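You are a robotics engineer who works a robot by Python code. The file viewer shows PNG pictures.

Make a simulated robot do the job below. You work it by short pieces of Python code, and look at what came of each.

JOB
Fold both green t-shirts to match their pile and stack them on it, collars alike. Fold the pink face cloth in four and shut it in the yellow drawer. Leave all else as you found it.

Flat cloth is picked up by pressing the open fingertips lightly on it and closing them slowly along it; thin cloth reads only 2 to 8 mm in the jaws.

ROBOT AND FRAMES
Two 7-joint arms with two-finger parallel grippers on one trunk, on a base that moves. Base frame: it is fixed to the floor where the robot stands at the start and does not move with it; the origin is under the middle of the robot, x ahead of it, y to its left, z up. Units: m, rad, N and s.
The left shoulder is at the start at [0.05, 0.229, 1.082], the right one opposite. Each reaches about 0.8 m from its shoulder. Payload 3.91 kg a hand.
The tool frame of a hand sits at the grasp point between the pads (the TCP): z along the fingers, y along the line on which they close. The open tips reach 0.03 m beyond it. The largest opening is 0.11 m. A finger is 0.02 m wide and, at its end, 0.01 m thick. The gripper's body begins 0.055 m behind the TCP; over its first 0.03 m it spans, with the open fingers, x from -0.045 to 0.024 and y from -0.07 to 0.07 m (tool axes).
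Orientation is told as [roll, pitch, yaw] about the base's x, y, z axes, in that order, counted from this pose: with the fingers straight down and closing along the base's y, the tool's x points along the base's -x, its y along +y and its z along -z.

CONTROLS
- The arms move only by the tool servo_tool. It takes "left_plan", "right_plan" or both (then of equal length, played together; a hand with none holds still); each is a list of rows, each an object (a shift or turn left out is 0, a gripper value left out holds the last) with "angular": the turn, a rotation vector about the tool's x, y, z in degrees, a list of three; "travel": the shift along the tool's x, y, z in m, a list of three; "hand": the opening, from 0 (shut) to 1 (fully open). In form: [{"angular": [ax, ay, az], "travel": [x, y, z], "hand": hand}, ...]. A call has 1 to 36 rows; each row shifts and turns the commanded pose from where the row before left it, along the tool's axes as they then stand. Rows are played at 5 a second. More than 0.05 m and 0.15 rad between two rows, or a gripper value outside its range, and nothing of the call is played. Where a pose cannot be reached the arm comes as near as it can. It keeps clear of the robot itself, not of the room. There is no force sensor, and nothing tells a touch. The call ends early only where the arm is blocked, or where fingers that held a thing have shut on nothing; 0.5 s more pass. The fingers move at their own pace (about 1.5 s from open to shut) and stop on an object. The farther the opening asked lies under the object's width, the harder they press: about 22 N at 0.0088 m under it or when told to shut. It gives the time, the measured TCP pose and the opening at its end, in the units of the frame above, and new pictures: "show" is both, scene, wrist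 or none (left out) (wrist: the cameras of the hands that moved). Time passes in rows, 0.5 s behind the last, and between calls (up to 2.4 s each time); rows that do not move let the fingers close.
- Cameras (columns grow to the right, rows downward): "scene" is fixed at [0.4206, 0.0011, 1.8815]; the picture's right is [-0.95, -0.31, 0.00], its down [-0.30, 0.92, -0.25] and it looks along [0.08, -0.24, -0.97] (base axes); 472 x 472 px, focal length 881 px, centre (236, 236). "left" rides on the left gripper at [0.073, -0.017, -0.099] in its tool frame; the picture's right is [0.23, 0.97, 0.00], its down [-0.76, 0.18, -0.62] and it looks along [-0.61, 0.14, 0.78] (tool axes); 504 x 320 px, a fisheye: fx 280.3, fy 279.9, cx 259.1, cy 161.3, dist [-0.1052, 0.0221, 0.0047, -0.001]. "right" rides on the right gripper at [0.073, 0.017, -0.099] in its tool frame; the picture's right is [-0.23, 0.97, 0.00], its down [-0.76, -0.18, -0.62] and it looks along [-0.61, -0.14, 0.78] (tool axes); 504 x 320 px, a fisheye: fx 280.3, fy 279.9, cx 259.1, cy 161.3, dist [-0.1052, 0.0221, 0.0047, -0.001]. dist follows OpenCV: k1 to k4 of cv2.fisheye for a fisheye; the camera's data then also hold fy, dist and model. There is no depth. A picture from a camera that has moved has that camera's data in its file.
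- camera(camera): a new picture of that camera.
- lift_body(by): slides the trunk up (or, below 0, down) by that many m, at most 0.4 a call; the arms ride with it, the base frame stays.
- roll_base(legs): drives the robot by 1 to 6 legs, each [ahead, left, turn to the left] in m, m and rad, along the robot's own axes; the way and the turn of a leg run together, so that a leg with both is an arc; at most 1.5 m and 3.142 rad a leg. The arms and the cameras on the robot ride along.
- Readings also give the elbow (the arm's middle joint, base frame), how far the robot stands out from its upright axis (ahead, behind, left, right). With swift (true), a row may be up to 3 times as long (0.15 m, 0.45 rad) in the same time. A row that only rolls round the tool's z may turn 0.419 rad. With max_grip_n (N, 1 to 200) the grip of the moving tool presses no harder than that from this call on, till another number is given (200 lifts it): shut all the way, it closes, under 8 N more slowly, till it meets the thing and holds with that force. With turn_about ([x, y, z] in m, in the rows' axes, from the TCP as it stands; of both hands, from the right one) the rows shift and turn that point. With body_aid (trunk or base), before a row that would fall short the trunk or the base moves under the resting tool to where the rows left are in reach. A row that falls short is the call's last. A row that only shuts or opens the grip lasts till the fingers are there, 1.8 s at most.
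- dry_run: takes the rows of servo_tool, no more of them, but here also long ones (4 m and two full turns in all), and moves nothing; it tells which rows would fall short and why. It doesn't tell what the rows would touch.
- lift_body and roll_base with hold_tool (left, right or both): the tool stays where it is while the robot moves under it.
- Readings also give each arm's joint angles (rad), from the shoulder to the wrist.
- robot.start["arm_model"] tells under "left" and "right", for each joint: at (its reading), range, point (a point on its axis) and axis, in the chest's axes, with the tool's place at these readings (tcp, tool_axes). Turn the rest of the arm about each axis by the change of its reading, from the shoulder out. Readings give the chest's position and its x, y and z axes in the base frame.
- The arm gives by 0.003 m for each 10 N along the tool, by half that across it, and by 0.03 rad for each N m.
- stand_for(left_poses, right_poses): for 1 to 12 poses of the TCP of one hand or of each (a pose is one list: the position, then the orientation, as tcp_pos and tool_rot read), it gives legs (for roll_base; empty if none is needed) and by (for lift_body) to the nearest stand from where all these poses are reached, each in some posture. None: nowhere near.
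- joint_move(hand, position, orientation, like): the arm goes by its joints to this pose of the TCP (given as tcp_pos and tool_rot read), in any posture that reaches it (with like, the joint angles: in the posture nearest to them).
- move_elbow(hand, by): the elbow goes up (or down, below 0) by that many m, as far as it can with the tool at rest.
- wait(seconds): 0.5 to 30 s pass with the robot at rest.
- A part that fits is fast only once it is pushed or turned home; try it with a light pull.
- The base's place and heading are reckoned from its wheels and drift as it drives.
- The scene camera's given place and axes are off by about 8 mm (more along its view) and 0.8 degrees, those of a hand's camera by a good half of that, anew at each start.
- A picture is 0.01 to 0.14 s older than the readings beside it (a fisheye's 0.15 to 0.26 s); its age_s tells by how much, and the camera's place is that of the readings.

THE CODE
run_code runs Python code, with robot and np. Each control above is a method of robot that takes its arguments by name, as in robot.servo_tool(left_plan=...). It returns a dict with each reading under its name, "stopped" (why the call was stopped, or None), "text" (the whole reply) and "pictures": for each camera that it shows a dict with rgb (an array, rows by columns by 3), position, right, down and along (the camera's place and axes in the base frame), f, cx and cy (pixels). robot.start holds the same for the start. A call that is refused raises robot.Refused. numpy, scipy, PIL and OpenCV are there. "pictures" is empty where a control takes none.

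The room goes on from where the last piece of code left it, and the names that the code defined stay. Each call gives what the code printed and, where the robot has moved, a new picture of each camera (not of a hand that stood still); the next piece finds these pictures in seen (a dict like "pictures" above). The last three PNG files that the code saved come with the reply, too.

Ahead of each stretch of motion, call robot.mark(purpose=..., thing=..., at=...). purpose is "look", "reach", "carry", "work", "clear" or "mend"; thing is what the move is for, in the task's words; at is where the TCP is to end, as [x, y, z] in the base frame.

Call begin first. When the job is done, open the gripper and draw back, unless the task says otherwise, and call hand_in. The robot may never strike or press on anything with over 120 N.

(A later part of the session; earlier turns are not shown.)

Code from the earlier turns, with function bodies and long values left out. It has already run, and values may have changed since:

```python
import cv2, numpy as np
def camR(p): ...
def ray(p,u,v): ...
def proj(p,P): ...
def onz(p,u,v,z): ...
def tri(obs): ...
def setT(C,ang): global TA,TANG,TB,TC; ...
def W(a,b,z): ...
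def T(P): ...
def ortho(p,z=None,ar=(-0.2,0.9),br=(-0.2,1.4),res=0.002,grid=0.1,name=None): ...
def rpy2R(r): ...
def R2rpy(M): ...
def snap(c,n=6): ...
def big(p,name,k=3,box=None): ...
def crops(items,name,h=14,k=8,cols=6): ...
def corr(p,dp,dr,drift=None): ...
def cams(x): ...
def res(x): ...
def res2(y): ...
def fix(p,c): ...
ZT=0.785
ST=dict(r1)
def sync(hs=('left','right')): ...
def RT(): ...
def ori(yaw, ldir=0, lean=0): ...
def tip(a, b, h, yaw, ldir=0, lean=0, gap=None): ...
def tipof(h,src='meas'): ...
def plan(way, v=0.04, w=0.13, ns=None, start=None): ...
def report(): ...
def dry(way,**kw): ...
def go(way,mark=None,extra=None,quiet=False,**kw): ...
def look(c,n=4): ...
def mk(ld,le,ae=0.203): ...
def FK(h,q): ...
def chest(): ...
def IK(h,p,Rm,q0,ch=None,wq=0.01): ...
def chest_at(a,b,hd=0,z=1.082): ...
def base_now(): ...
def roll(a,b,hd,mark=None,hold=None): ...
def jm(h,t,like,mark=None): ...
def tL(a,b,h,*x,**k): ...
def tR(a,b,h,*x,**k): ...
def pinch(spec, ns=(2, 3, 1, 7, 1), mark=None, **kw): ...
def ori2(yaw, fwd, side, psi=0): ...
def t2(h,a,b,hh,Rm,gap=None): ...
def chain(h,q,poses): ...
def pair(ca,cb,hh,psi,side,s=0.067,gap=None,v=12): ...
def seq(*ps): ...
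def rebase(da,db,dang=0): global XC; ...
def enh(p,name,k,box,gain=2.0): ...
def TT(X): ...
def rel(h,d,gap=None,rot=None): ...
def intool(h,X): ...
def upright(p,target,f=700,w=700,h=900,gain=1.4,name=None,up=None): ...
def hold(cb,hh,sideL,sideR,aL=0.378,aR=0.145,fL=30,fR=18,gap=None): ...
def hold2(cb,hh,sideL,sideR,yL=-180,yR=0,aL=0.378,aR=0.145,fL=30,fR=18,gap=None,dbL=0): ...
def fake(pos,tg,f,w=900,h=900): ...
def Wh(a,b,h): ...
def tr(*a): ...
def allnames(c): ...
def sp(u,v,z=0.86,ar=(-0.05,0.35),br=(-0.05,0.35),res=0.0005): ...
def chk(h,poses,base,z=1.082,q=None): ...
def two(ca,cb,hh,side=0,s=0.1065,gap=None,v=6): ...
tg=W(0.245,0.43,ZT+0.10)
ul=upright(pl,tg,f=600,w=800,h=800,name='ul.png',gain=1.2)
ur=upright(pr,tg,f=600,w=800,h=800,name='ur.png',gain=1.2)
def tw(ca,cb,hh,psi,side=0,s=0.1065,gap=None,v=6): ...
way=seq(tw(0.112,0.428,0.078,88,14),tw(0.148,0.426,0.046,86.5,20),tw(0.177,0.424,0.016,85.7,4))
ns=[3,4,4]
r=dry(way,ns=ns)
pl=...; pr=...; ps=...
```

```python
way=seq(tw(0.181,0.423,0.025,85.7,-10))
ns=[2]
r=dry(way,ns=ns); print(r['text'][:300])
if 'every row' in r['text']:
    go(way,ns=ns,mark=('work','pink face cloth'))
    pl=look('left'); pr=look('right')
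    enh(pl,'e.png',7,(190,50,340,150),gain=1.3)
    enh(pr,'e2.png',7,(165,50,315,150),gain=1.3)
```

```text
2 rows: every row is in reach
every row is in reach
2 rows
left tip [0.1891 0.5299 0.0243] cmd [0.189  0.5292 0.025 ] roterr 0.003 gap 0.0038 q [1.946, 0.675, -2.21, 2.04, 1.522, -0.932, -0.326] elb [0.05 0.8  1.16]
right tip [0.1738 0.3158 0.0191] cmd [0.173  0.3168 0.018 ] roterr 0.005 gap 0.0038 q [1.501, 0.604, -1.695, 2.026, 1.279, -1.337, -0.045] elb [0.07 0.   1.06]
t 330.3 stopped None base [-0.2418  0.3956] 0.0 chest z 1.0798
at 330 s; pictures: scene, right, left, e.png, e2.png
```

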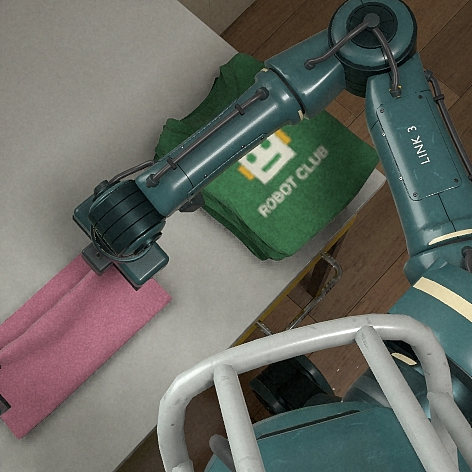

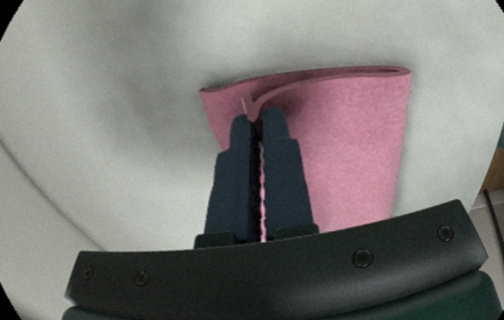

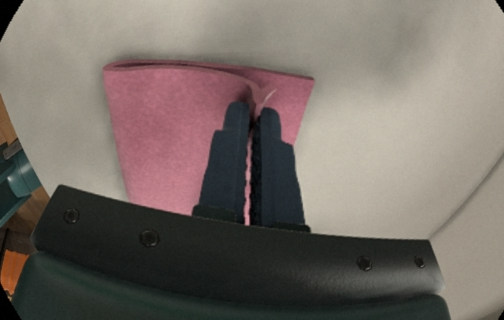

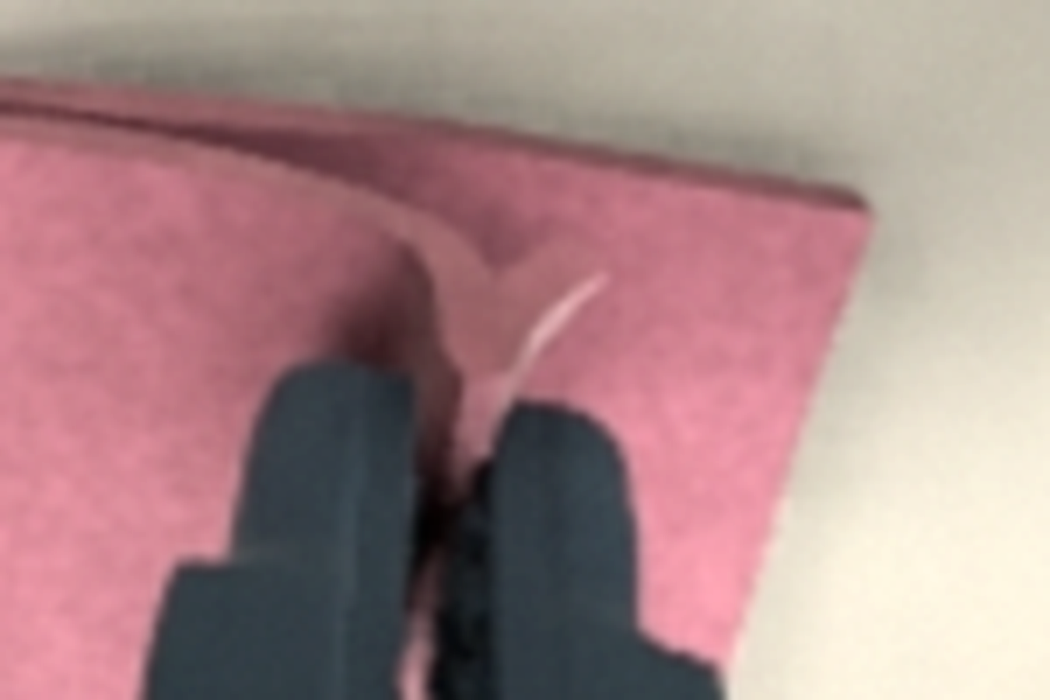

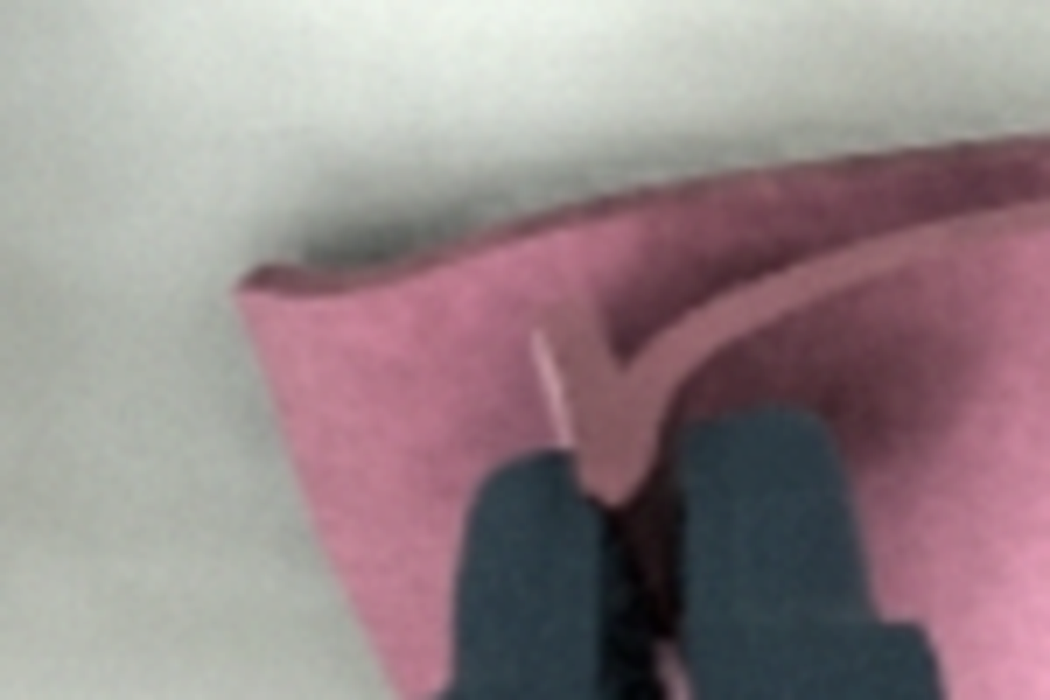

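```python
way=seq(tw(0.181,0.423,0.016,85.7,-10),tw(0.176,0.423,0.0075,85.7,-2),tw(0.194,0.4217,0.007,85.7,0,gap=0.036),tw(0.194,0.4217,0.02,85.7,0,gap=0.036),tw(0.18,0.4217,0.075,85.7,0,s=0.112,gap=0.036))
ns=[2,3,7,2,3]
r=dry(way,ns=ns); print(r['text'][:300])
if 'every row' in r['text']:
    go(way,ns=ns,mark=('clear','pink face cloth'))
    ps=look('scene',4); pl=look('left'); pr=look('right')
    o=ortho(ps,z=ZT+0.005,ar=(0.0,0.35),br=(0.22,0.64),res=0.0005,grid=0.05,name='o.png')
    o=ortho(pl,z=ZT+0.003,ar=(0.05,0.28),br=(0.40,0.60),res=0.00025,grid=0.01,name='ol.png')
    o=ortho(pr,z=ZT+0.003,ar=(0.05,0.28),br=(0.25,0.45),res=0.00025,grid=0.01,name='or.png')
```

```text
17 rows: every row is in reach
every row is in reach
17 rows
left tip [0.1875 0.5339 0.075 ] cmd [0.1884 0.5334 0.075 ] roterr 0.005 gap 0.0359 q [1.991, 0.679, -2.096, 1.913, 1.861, -1.145, -0.555] elb [0.04 0.8  1.17]
right tip [0.1722 0.3095 0.0692] cmd [0.1716 0.31   0.068 ] roterr 0.005 gap 0.0354 q [1.59, 0.614, -1.614, 1.927, 1.593, -1.431, -0.183] elb [0.07 0.   1.08]
t 334.2 stopped None base [-0.2418  0.3956] 0.0 chest z 1.0797
at 334 s; pictures: scene, right, left, o.png, ol.png, or.png
```

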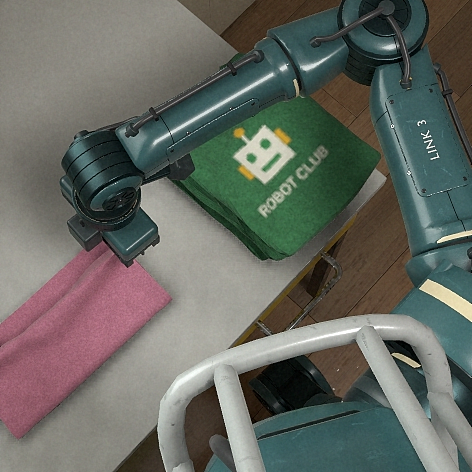

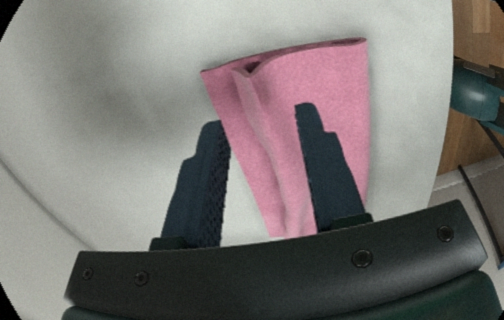

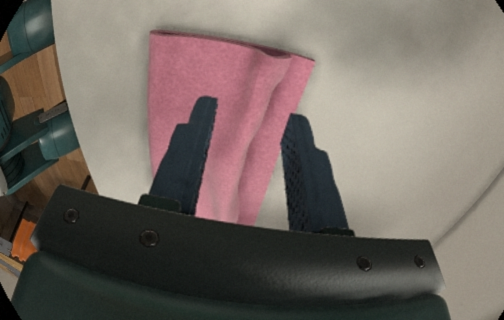

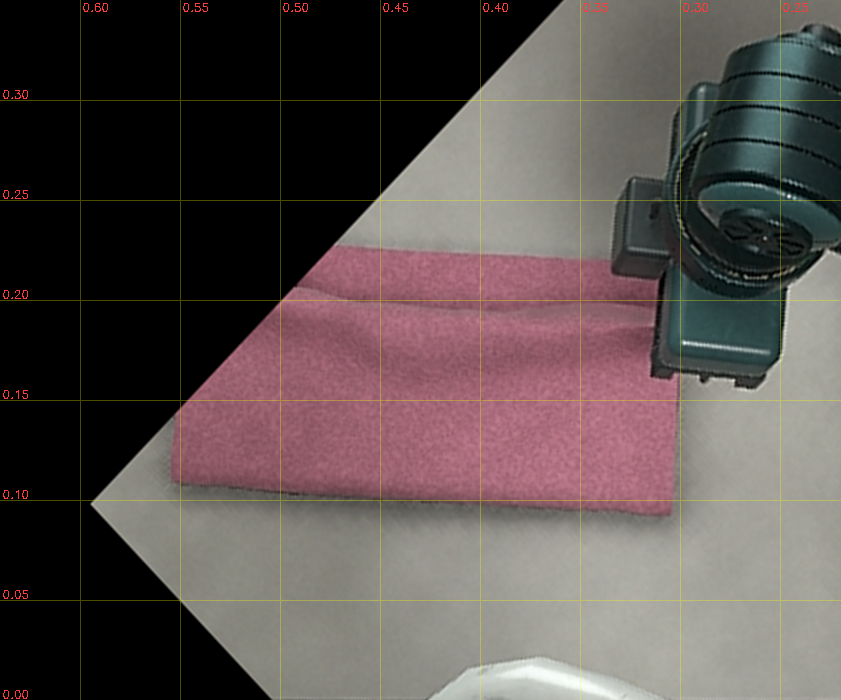

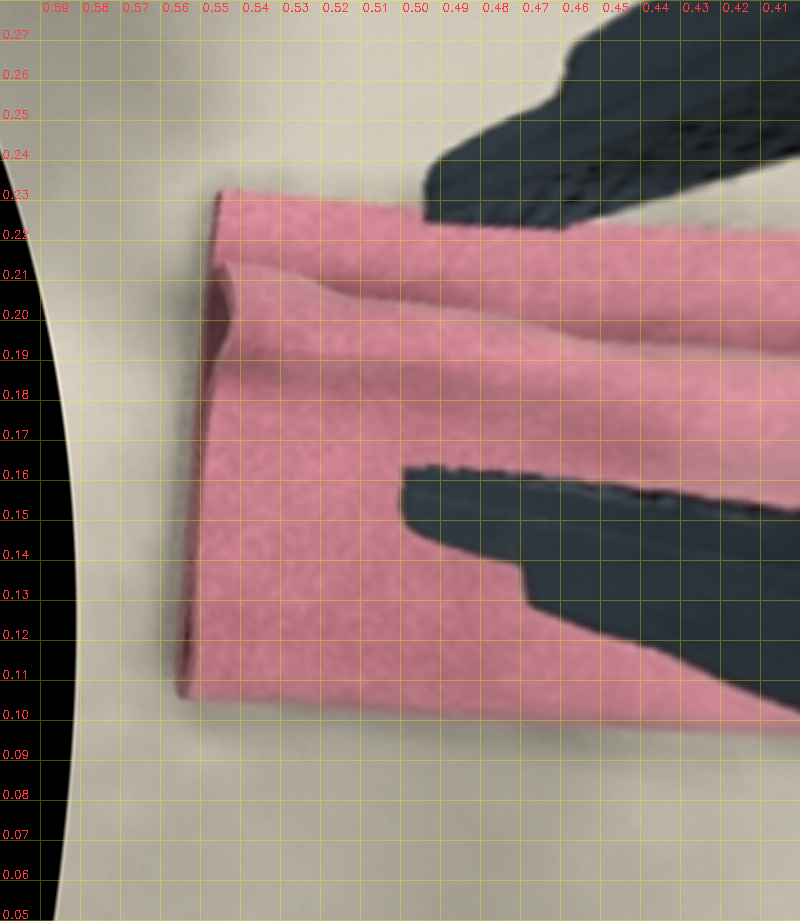

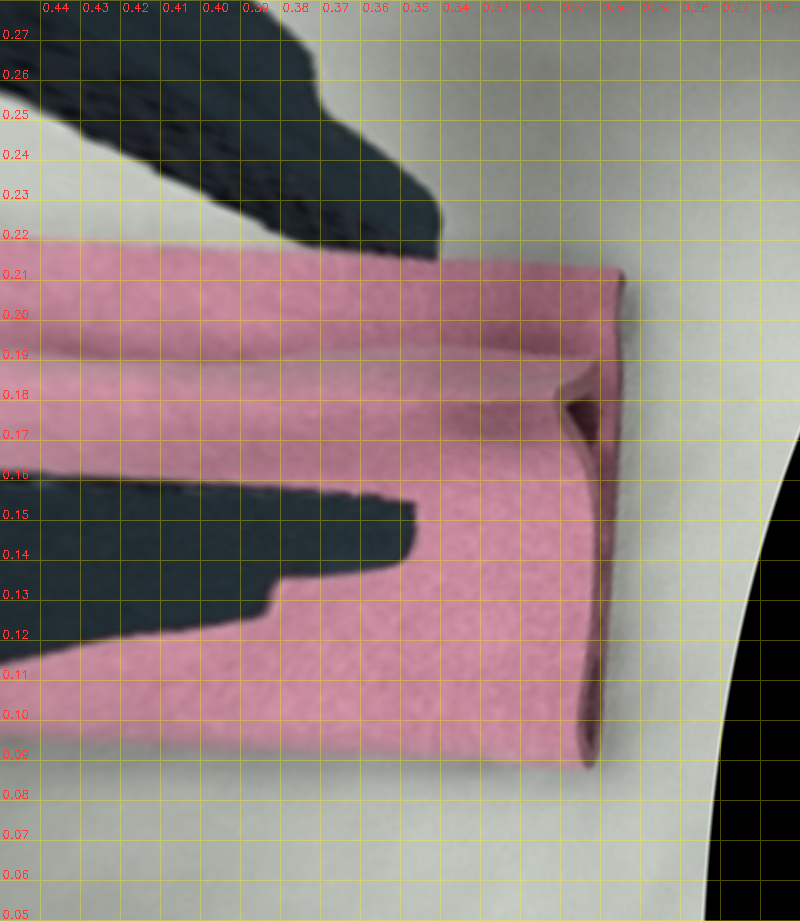

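```python
pl=look('left',8); pr=look('right',8); ps=look('scene',10)
ul=upright(pl,W(0.19,0.47,ZT+0.01),f=1300,w=900,h=900,name='ul.png',gain=1.3)
ur=upright(pr,W(0.18,0.37,ZT+0.01),f=1300,w=900,h=900,name='ur.png',gain=1.3)
enh(ps,'e.png',6,(0,230,180,400),gain=1.3)
```

```text
at 334 s; pictures: ul.png, ur.png, e.png
```

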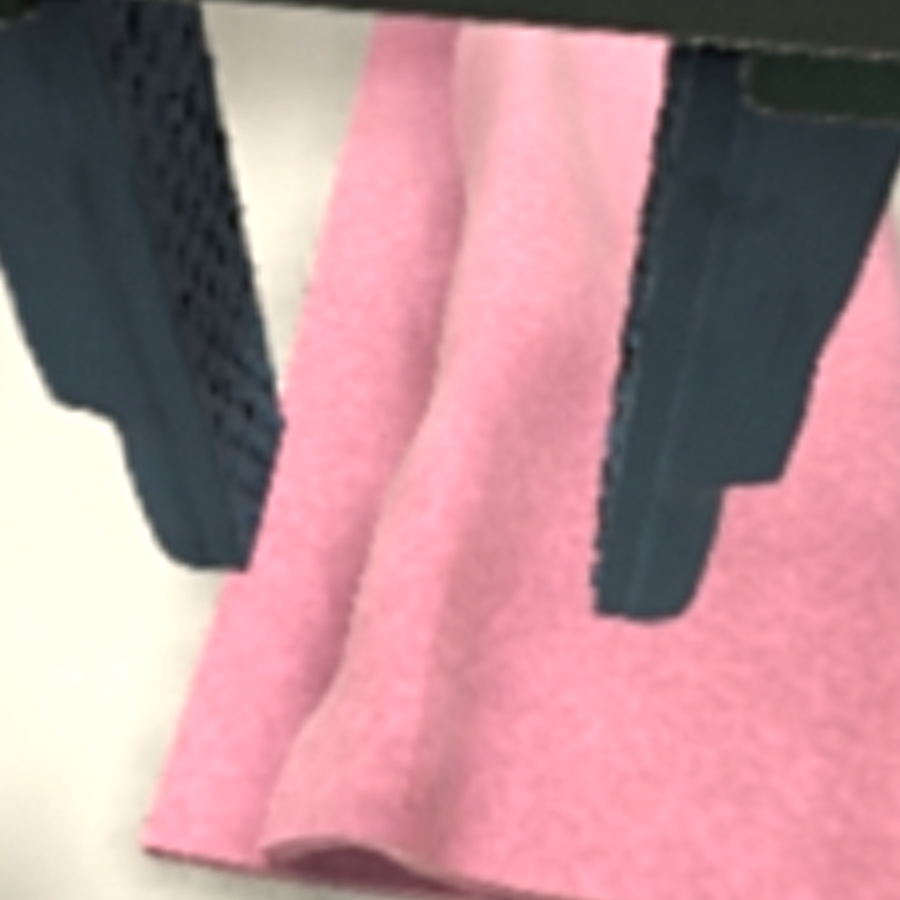

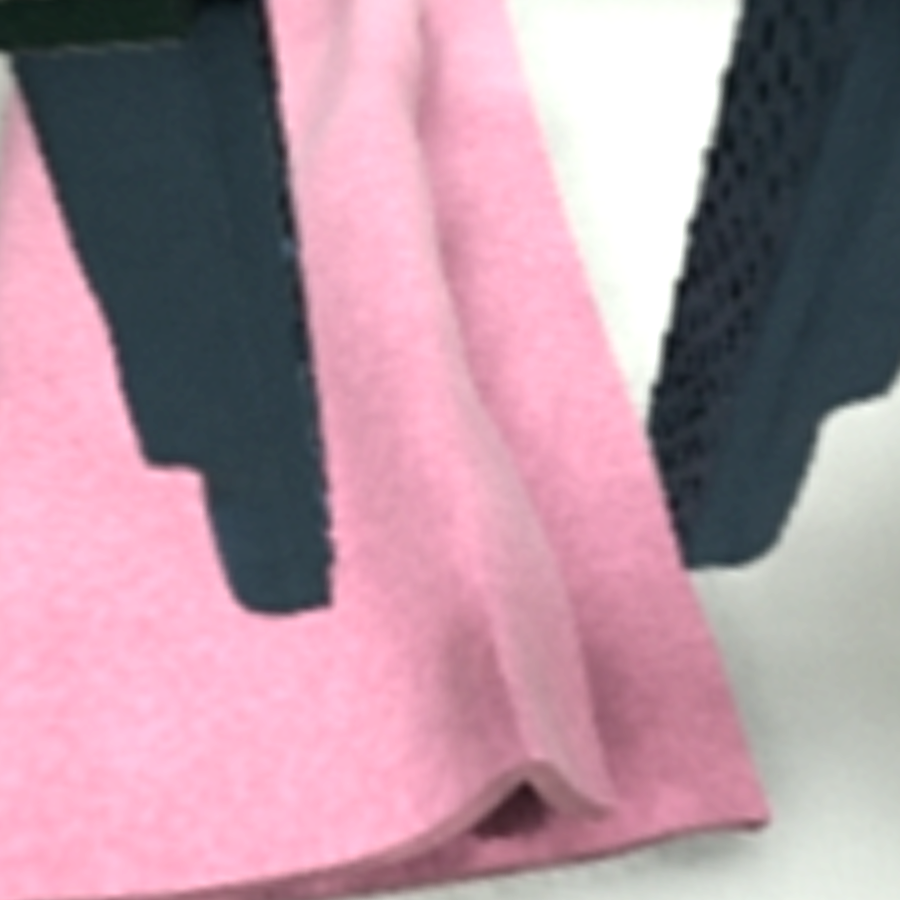

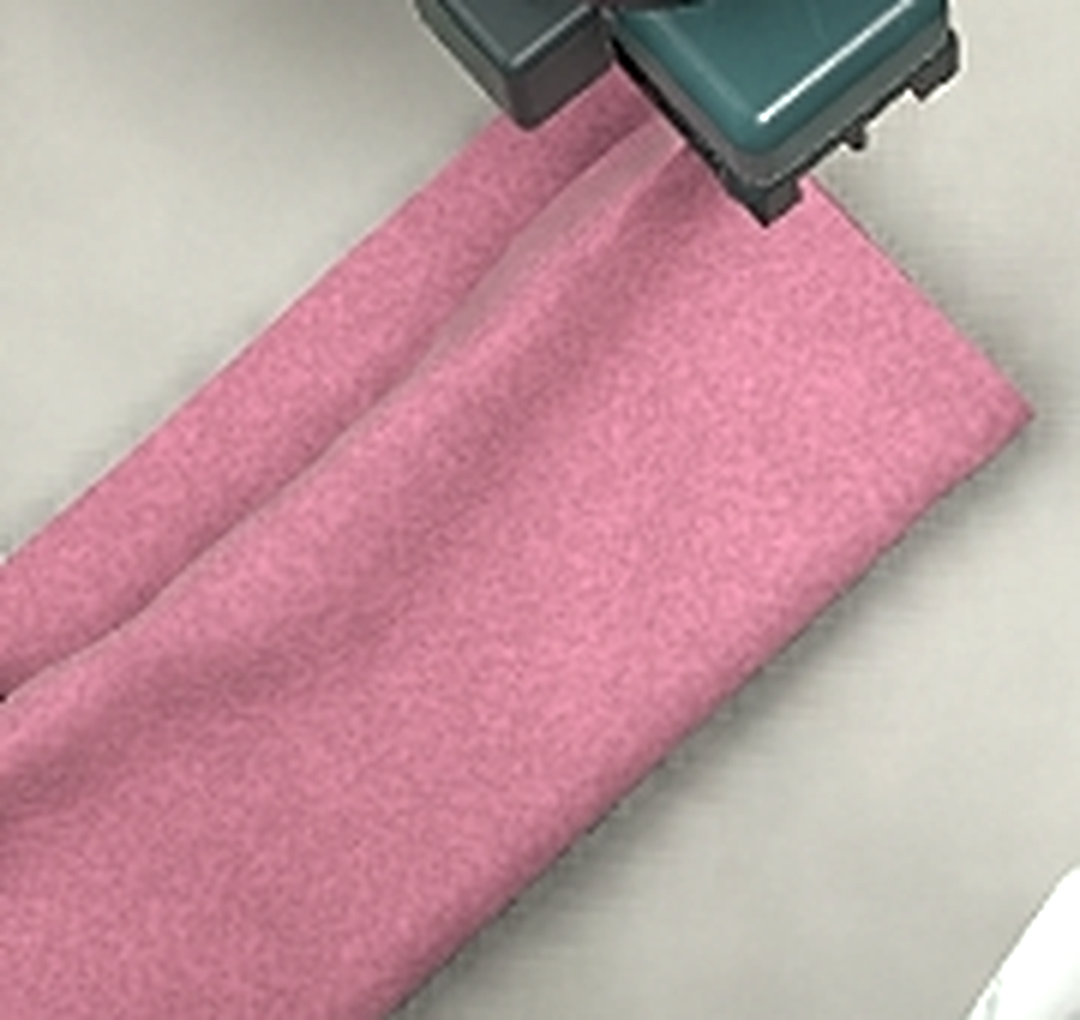

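```python
def fing(hand,ai,b,hi,gap,tau,v=11,psi=86):
    d=gap/2+0.005; t=np.radians(tau); u=np.array([np.sin(np.radians(psi)),-np.cos(np.radians(psi))])
    Rm=ori2(-180,-v,-tau,psi) if hand=='left' else ori2(0,v,-tau,psi)
    return t2(hand,ai+d*np.cos(t)*u[0],b+d*np.cos(t)*u[1],hi+d*np.sin(t),Rm,gap)
hl,hr=0.0042,0.0026
way={'left':[fing('left',0.147,0.460,0.028,0.052,9),fing('left',0.147,0.458,hl,0.052,9),fing('left',0.147,0.458,hl,0.024,14),fing('left',0.147,0.458,hl,0.024,0),fing('left',0.147,0.458,hl,0.054,0),fing('left',0.147,0.458,0.02,0.054,0),fing('left',0.14,0.50,0.07,0.05,0)],
     'right':[fing('right',0.146,0.317,0.028,0.043,9),fing('right',0.146,0.318,hr,0.043,9),fing('right',0.146,0.318,hr,0.022,14),fing('right',0.146,0.318,hr,0.022,0),fing('right',0.146,0.318,hr,0.046,0),fing('right',0.146,0.318,0.02,0.046,0),fing('right',0.14,0.31,0.07,0.046,0)]}
ns=[5,3,4,3,6,2,3]
r=dry(way,ns=ns); print(r['text'][:300])
if 'every row' in r['text']:
    go(way,ns=ns,mark=('mend','pink face cloth'))
    ps=look('scene',4); pl=look('left'); pr=look('right')
    o=ortho(ps,z=ZT+0.005,ar=(0.0,0.35),br=(0.22,0.64),res=0.0005,grid=0.05,name='o.png')
    o=ortho(pl,z=ZT+0.003,ar=(0.05,0.28),br=(0.36,0.60),res=0.0003,grid=0.01,name='ol.png')
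    o=ortho(pr,z=ZT+0.003,ar=(0.05,0.28),br=(0.25,0.49),res=0.0003,grid=0.01,name='or.png')
```

```text
26 rows: every row is in reach
every row is in reach
26 rows
left tip [0.1698 0.4982 0.0699] cmd [0.1699 0.4979 0.07  ] roterr 0.002 gap 0.0513 q [1.965, 0.654, -2.077, 1.965, 1.866, -1.051, -0.483] elb [0.05 0.8  1.17]
right tip [0.168  0.3076 0.064 ] cmd [0.1679 0.308  0.063 ] roterr 0.004 gap 0.0459 q [1.55, 0.686, -1.595, 1.974, 1.58, -1.351, -0.216] elb [ 0.06 -0.02  1.07]
t 339.8 stopped None base [-0.2418  0.3956] 0.0 chest z 1.0799
at 340 s; pictures: scene, right, left, o.png, ol.png, or.png
```

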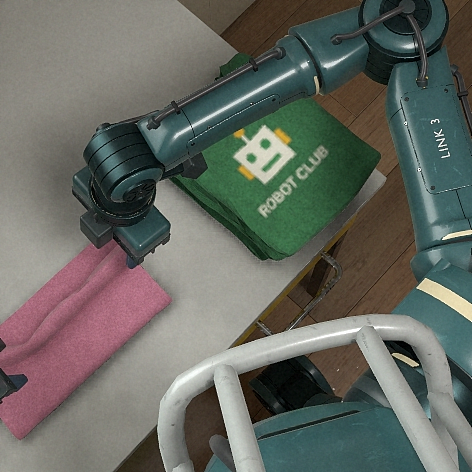

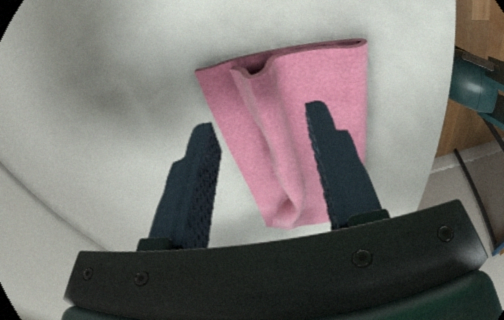

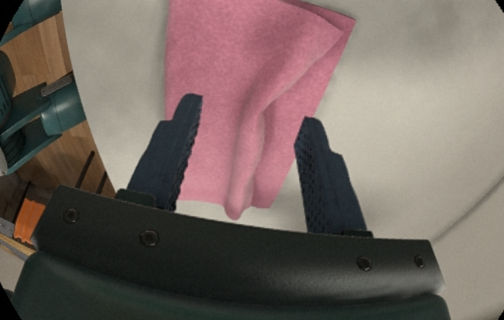

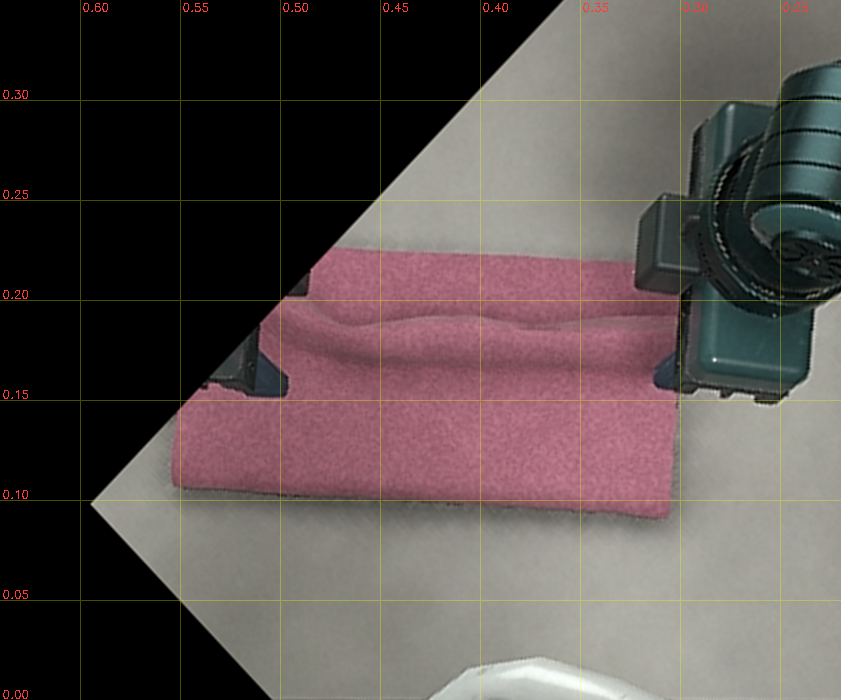

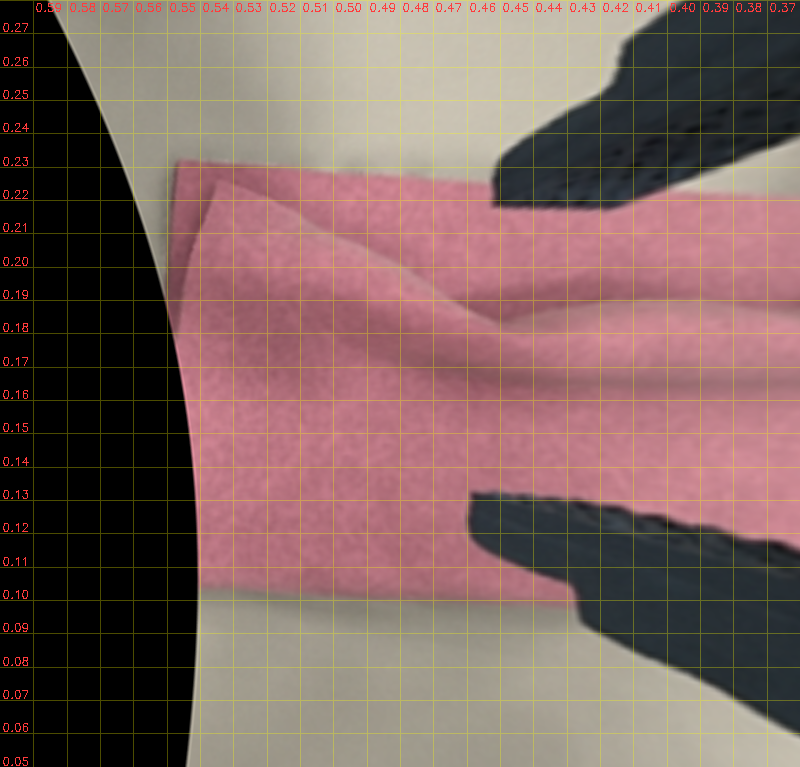

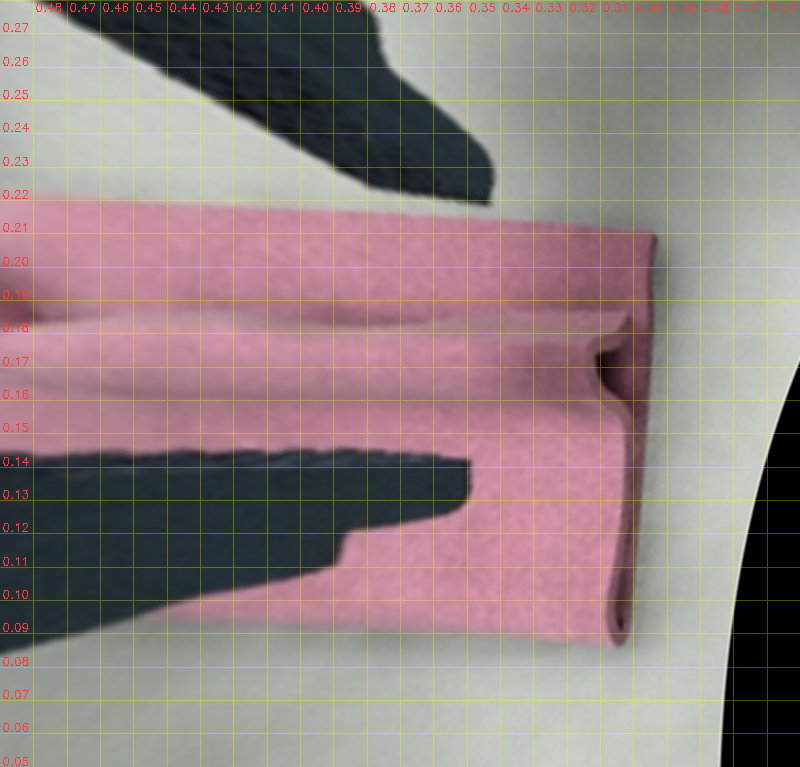

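```python
def rp(a,b,h,side=0,gap=None,v=5,psi=86): return t2('right',a,b,h,ori2(0,v,side,psi),gap)
way={'right':[rp(0.172,0.36,0.04,gap=0.04),rp(0.173,0.372,0.009,gap=0.04),rp(0.173,0.372,0.009,gap=0),(None,None,0),rp(0.170,0.372,0.038,-15)],
     'left':[tL(0.165,0.55,0.085,-70,-90,8,gap=0.04),tL(0.16,0.57,0.10,-45,-90,8),tL(0.16,0.57,0.10,-45,-90,8),(None,None,None),tL(0.16,0.57,0.10,-45,-90,8)]}
ns=[4,3,4,1,4]
r=dry(way,ns=ns); print(r['text'][:300])
if 'every row' in r['text']:
    go(way,ns=ns,mark=('mend','pink face cloth','right'))
    ps=look('scene',4); pl=look('left'); pr=look('right')
    ul=upright(pl,W(0.18,0.42,ZT+0.01),f=900,w=900,h=700,name='ul.png',gain=1.1)
    enh(pr,'e2.png',4,(130,0,400,220),gain=1.2)
```

```text
17 rows: every row is in reach
every row is in reach
17 rows
left tip [0.1602 0.5699 0.1005] cmd [0.16 0.57 0.1 ] roterr 0.003 gap 0.0394 q [2.157, 0.827, -2.203, 2.046, 1.925, -1.131, 0.237] elb [0.   0.84 1.19]
right tip [0.1703 0.3718 0.0322] cmd [0.17  0.372 0.031] roterr 0.004 gap 0.0051 q [1.566, 0.407, -1.737, 2.002, 1.223, -1.361, 0.136] elb [0.1  0.06 1.08]
t 349.7 stopped None base [-0.2418  0.3956] 0.0 chest z 1.0802
at 350 s; pictures: scene, right, left, ul.png, e2.png
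```

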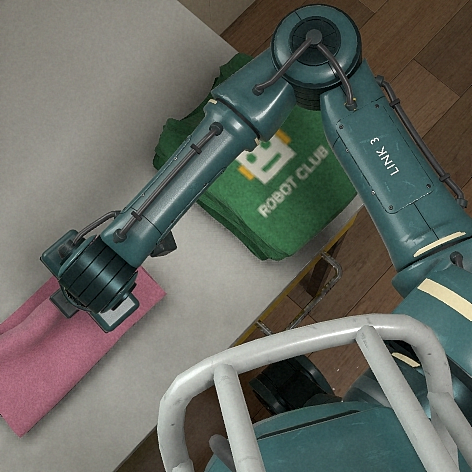

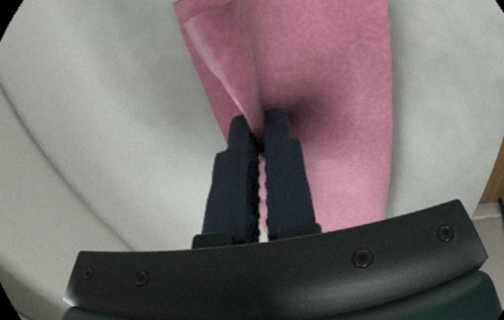

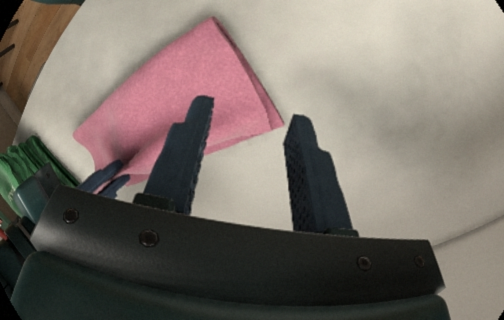

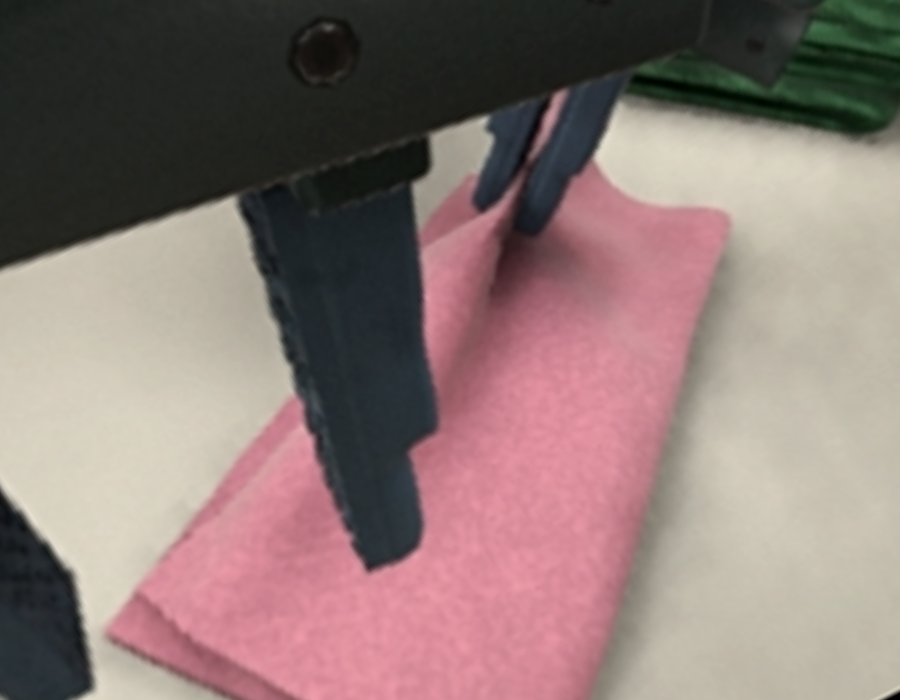

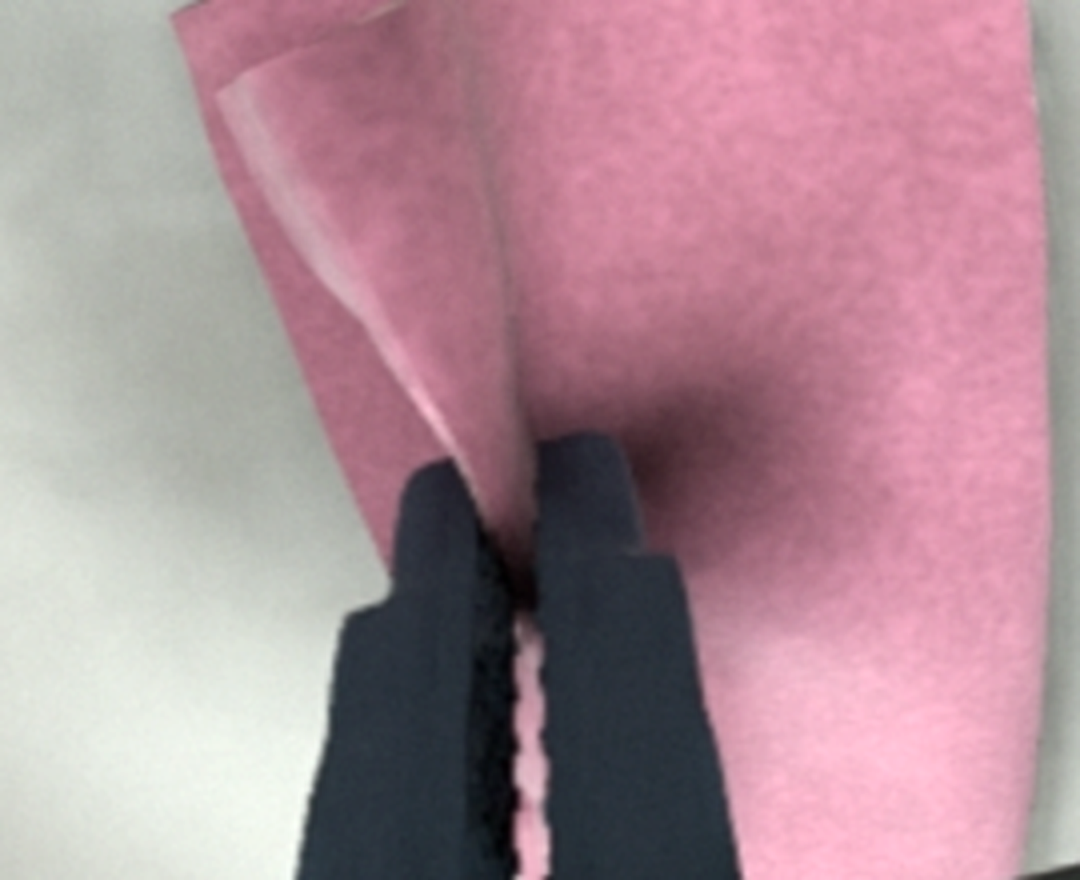

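```python
way={'right':[rp(0.197,0.370,0.046,-15,gap=0.05),rp(0.20,0.345,0.095,-5,gap=0.05)]}
ns=[4,3]
r=dry(way,ns=ns); print(r['text'][:300])
if 'every row' in r['text']:
    go(way,ns=ns,mark=('clear','pink face cloth','right'))
    ps=look('scene',4); pl=look('left'); pr=look('right')
    o=ortho(ps,z=ZT+0.005,ar=(0.0,0.35),br=(0.22,0.64),res=0.0005,grid=0.05,name='o.png')
    o=ortho(pl,z=ZT+0.003,ar=(0.05,0.28),br=(0.28,0.60),res=0.0004,grid=0.01,name='ol.png')
    o=ortho(pr,z=ZT+0.003,ar=(0.05,0.28),br=(0.26,0.58),res=0.0004,grid=0.01,name='or.png')
```

```text
7 rows: every row is in reach
every row is in reach
7 rows
left tip [0.16   0.57   0.1001] cmd [0.16 0.57 0.1 ] roterr 0.003 gap 0.0394 q [2.162, 0.827, -2.201, 2.046, 1.929, -1.134, 0.236] elb [0.   0.84 1.19]
right tip [0.2    0.3446 0.0895] cmd [0.2   0.345 0.088] roterr 0.006 gap 0.0497 q [1.655, 0.48, -1.623, 1.831, 1.562, -1.436, -0.152] elb [0.09 0.04 1.1 ]
t 351.6 stopped None base [-0.2418  0.3956] 0.0 chest z 1.078
at 352 s; pictures: scene, right, o.png, ol.png, or.png
```

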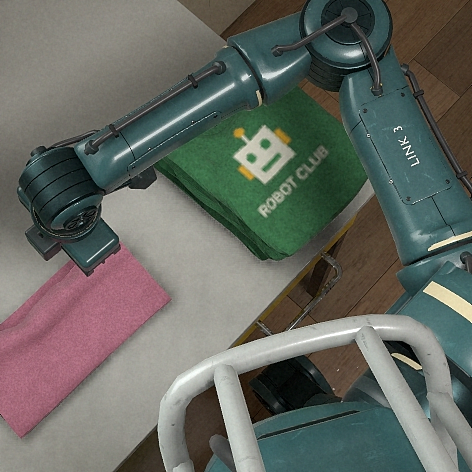

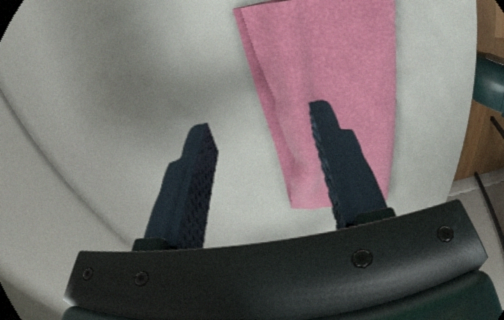

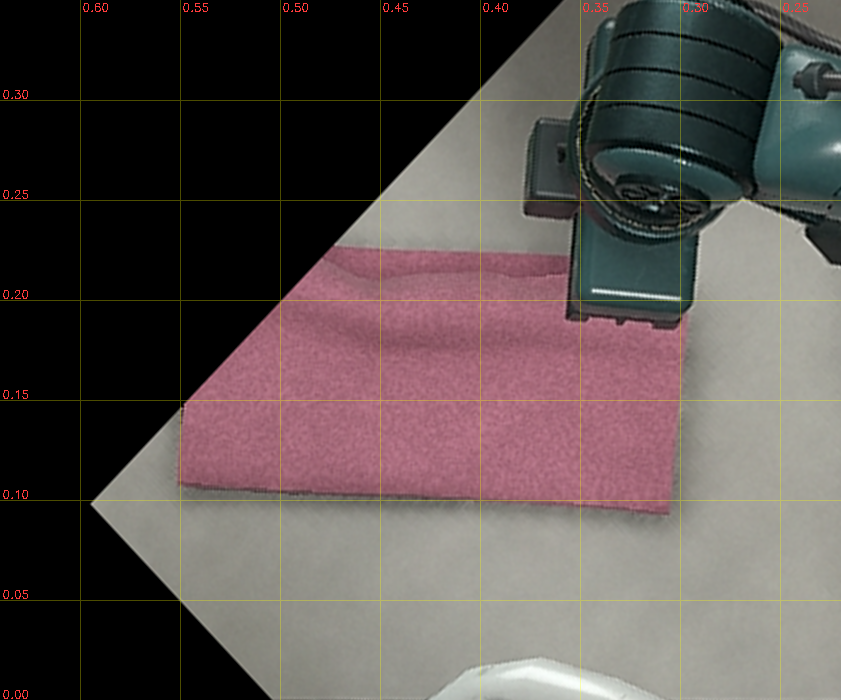

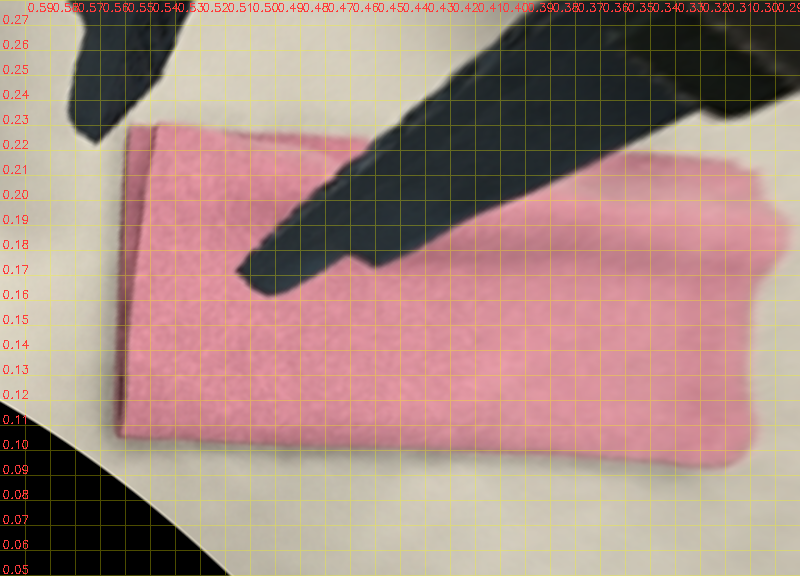

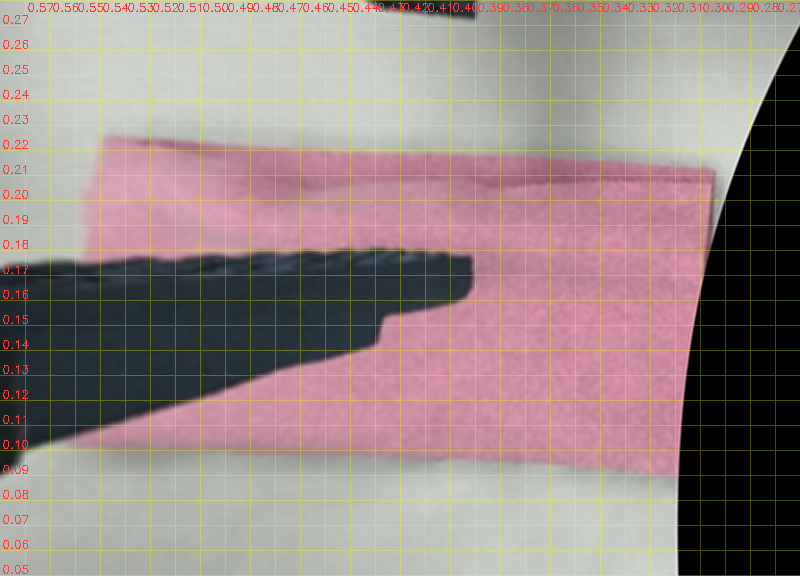

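```python
am=robot.start['arm_model']['left']
print(np.round(am['point'],3).tolist(), np.round(am['tcp'],3), np.linalg.norm(np.array(am['tcp'])-np.array(am['point'][5])))
print(ST['stands out'])
for z in (0.745,0.755):
    print([TT(onz(ps,u,v,z)) for u,v in [(340,268),(277,337),(323,252),(258,323)]])
def hR(a,b,h,tilt,gap=None,psi=90): return t2('right',a,b,h,ori2(0,0,-tilt,psi),gap)
def cL(a,b,h,lean,gap=None,yaw=0): return tL(a,b,h,yaw,-90,lean,gap=gap)
for B,z in [((-0.50,0.26,0),1.08),((-0.53,0.26,0),1.0),((-0.50,0.32,-12),1.02)]:
    print(B,z)
    chk('right',[hR(-0.12,0.17,0.03,55),hR(-0.03,0.17,-0.045,60),hR(-0.12,0.17,-0.045,60),hR(-0.21,0.17,-0.045,60)],B,z)
    chk('left',[cL(-0.1,0.28,0.14,15),cL(-0.09,0.13,0.05,30),cL(-0.09,0.2,0.0,25),cL(-0.09,0.25,-0.065,15)],B,z)
```

```text
[[0.05, 0.165, 0.0], [0.05, 0.229, 0.0], [0.141, 0.244, 0.013], [0.356, 0.258, 0.047], [0.388, 0.167, 0.063], [0.414, -0.033, 0.09], [0.414, -0.033, 0.035]] [ 0.415 -0.033 -0.1  ] 0.1900017105186161
[0.49, 0.3, 0.52, 0.41]
[array([-0.033,  0.122, -0.04 ]), array([-0.033,  0.246, -0.04 ]), array([-0.002,  0.121, -0.04 ]), array([-0.003,  0.249, -0.04 ])]
[array([-0.033,  0.125, -0.03 ]), array([-0.034,  0.247, -0.03 ]), array([-0.003,  0.123, -0.03 ]), array([-0.004,  0.25 , -0.03 ])]
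(-0.5, 0.26, 0) 1.08
right [ 1.41  0.44 -2.11  2.43  0.18 -1.83  0.54] [np.float64(0.0), np.float64(0.0001)]
right [ 1.34  0.42 -2.21  2.02  0.   -1.52  0.58] [np.float64(0.0), np.float64(0.0)]
right [ 1.23  0.37 -2.28  2.22 -0.1  -1.81  0.63] [np.float64(0.0), np.float64(0.0)]
right [ 0.78  0.46 -2.12  2.32 -0.52 -2.01  0.32] [np.float64(0.0), np.float64(0.0001)]
left [ 2.22  0.4  -2.14  1.91  2.2  -0.91  1.17] [np.float64(0.0), np.float64(0.0)]
left [ 1.92  0.07 -2.14  1.66  2.1  -0.52  1.26] [np.float64(0.0), np.float64(0.0)]
left [ 1.9   0.16 -2.28  1.75  2.02 -0.47  1.24] [np.float64(0.0), np.float64(0.0)]
left [ 1.85  0.09 -2.43  1.71  1.94 -0.48  1.29] [np.float64(0.0), np.float64(0.0)]
(-0.53, 0.26, 0) 1.0
right [ 1.59  0.52 -1.89  2.48  0.46 -1.77  0.41] [np.float64(0.0), np.float64(0.0001)]
right [ 1.49  0.5  -2.06  2.12  0.17 -1.48  0.41] [np.float64(0.0), np.float64(0.0)]
right [ 1.4   0.46 -2.11  2.36  0.09 -1.79  0.5 ] [np.float64(0.0), np.float64(0.0)]
right [ 0.68  0.53 -1.75  2.51 -0.5  -2.01 -0.06] [np.float64(0.0016), np.float64(0.0058)]
left [ 2.29  0.39 -2.05  1.7   2.35 -1.14  1.04] [np.float64(0.0), np.float64(0.0)]
left [ 2.01  0.1  -2.04  1.55  2.29 -0.72  1.11] [np.float64(0.0), np.float64(0.0)]
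left [ 2.    0.22 -2.16  1.68  2.22 -0.68  1.08] [np.float64(0.0), np.float64(0.0)]
left [ 1.97  0.18 -2.31  1.69  2.13 -0.68  1.12] [np.float64(0.0), np.float64(0.0)]
(-0.5, 0.32, -12) 1.02
right [ 1.5   0.59 -1.91  2.49  0.28 -1.6   0.24] [np.float64(0.0), np.float64(0.0001)]
right [ 1.38  0.51 -2.02  2.09  0.03 -1.32  0.28] [np.float64(0.0), np.float64(0.0)]
right [ 1.3   0.55 -2.1   2.35 -0.11 -1.58  0.33] [np.float64(0.0), np.float64(0.0)]
right [ 1.06  0.55 -2.18  2.51 -0.4  -1.86  0.26] [np.float64(0.0055), np.float64(0.0165)]
left [ 2.39  0.47 -2.15  1.93  2.3  -0.99  1.31] [np.float64(0.0), np.float64(0.0)]
left [ 2.1   0.14 -2.17  1.71  2.18 -0.53  1.42] [np.float64(0.0), np.float64(0.0)]
left [ 2.11  0.22 -2.32  1.86  2.09 -0.46  1.42] [np.float64(0.0), np.float64(0.0)]
left [ 2.06  0.15 -2.47  1.86  2.02 -0.46  1.46] [np.float64(0.0), np.float64(0.0)]
at 352 s; pictures: none, as the robot has not moved
```

```python
way={'left':[tL(0.158,0.52,0.095,-20,-90,3,gap=0.044),tL(0.157,0.4225,0.07,-3.5,0,0,gap=0.044)],
     'right':[hR(0.20,0.27,0.15,15,gap=0.035),hR(0.20,0.215,0.16,30,gap=0.026)]}
ns=[4,4]
r=dry(way,ns=ns); print(r['text'][:300])
if 'every row' in r['text']:
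    go(way,ns=ns,mark=('reach','pink face cloth','left'))
    pl=look('left',6); ps=look('scene',4)
    o=ortho(pl,z=ZT+0.003,ar=(0.05,0.28),br=(0.27,0.59),res=0.0003,grid=0.02,name='ol.png')
    o=ortho(ps,z=ZT+0.003,ar=(0.05,0.28),br=(0.27,0.59),res=0.0003,grid=0.02,name='o.png')
```

```text
8 rows: every row is in reach
every row is in reach
8 rows
left tip [0.1575 0.4225 0.0704] cmd [0.157  0.4225 0.07  ] roterr 0.003 gap 0.0424 q [2.032, 0.255, -2.101, 1.841, 1.939, -1.094, 1.316] elb [0.09 0.68 1.21]
right tip [0.2002 0.2149 0.1538] cmd [0.2   0.215 0.153] roterr 0.007 gap 0.0257 q [1.785, 0.934, -1.616, 2.285, 1.241, -1.471, -0.208] elb [ 0.   -0.07  1.12]
t 353.6 stopped None base [-0.2418  0.3956] 0.0 chest z 1.0801
at 354 s; pictures: scene, right, left, ol.png, o.png
```

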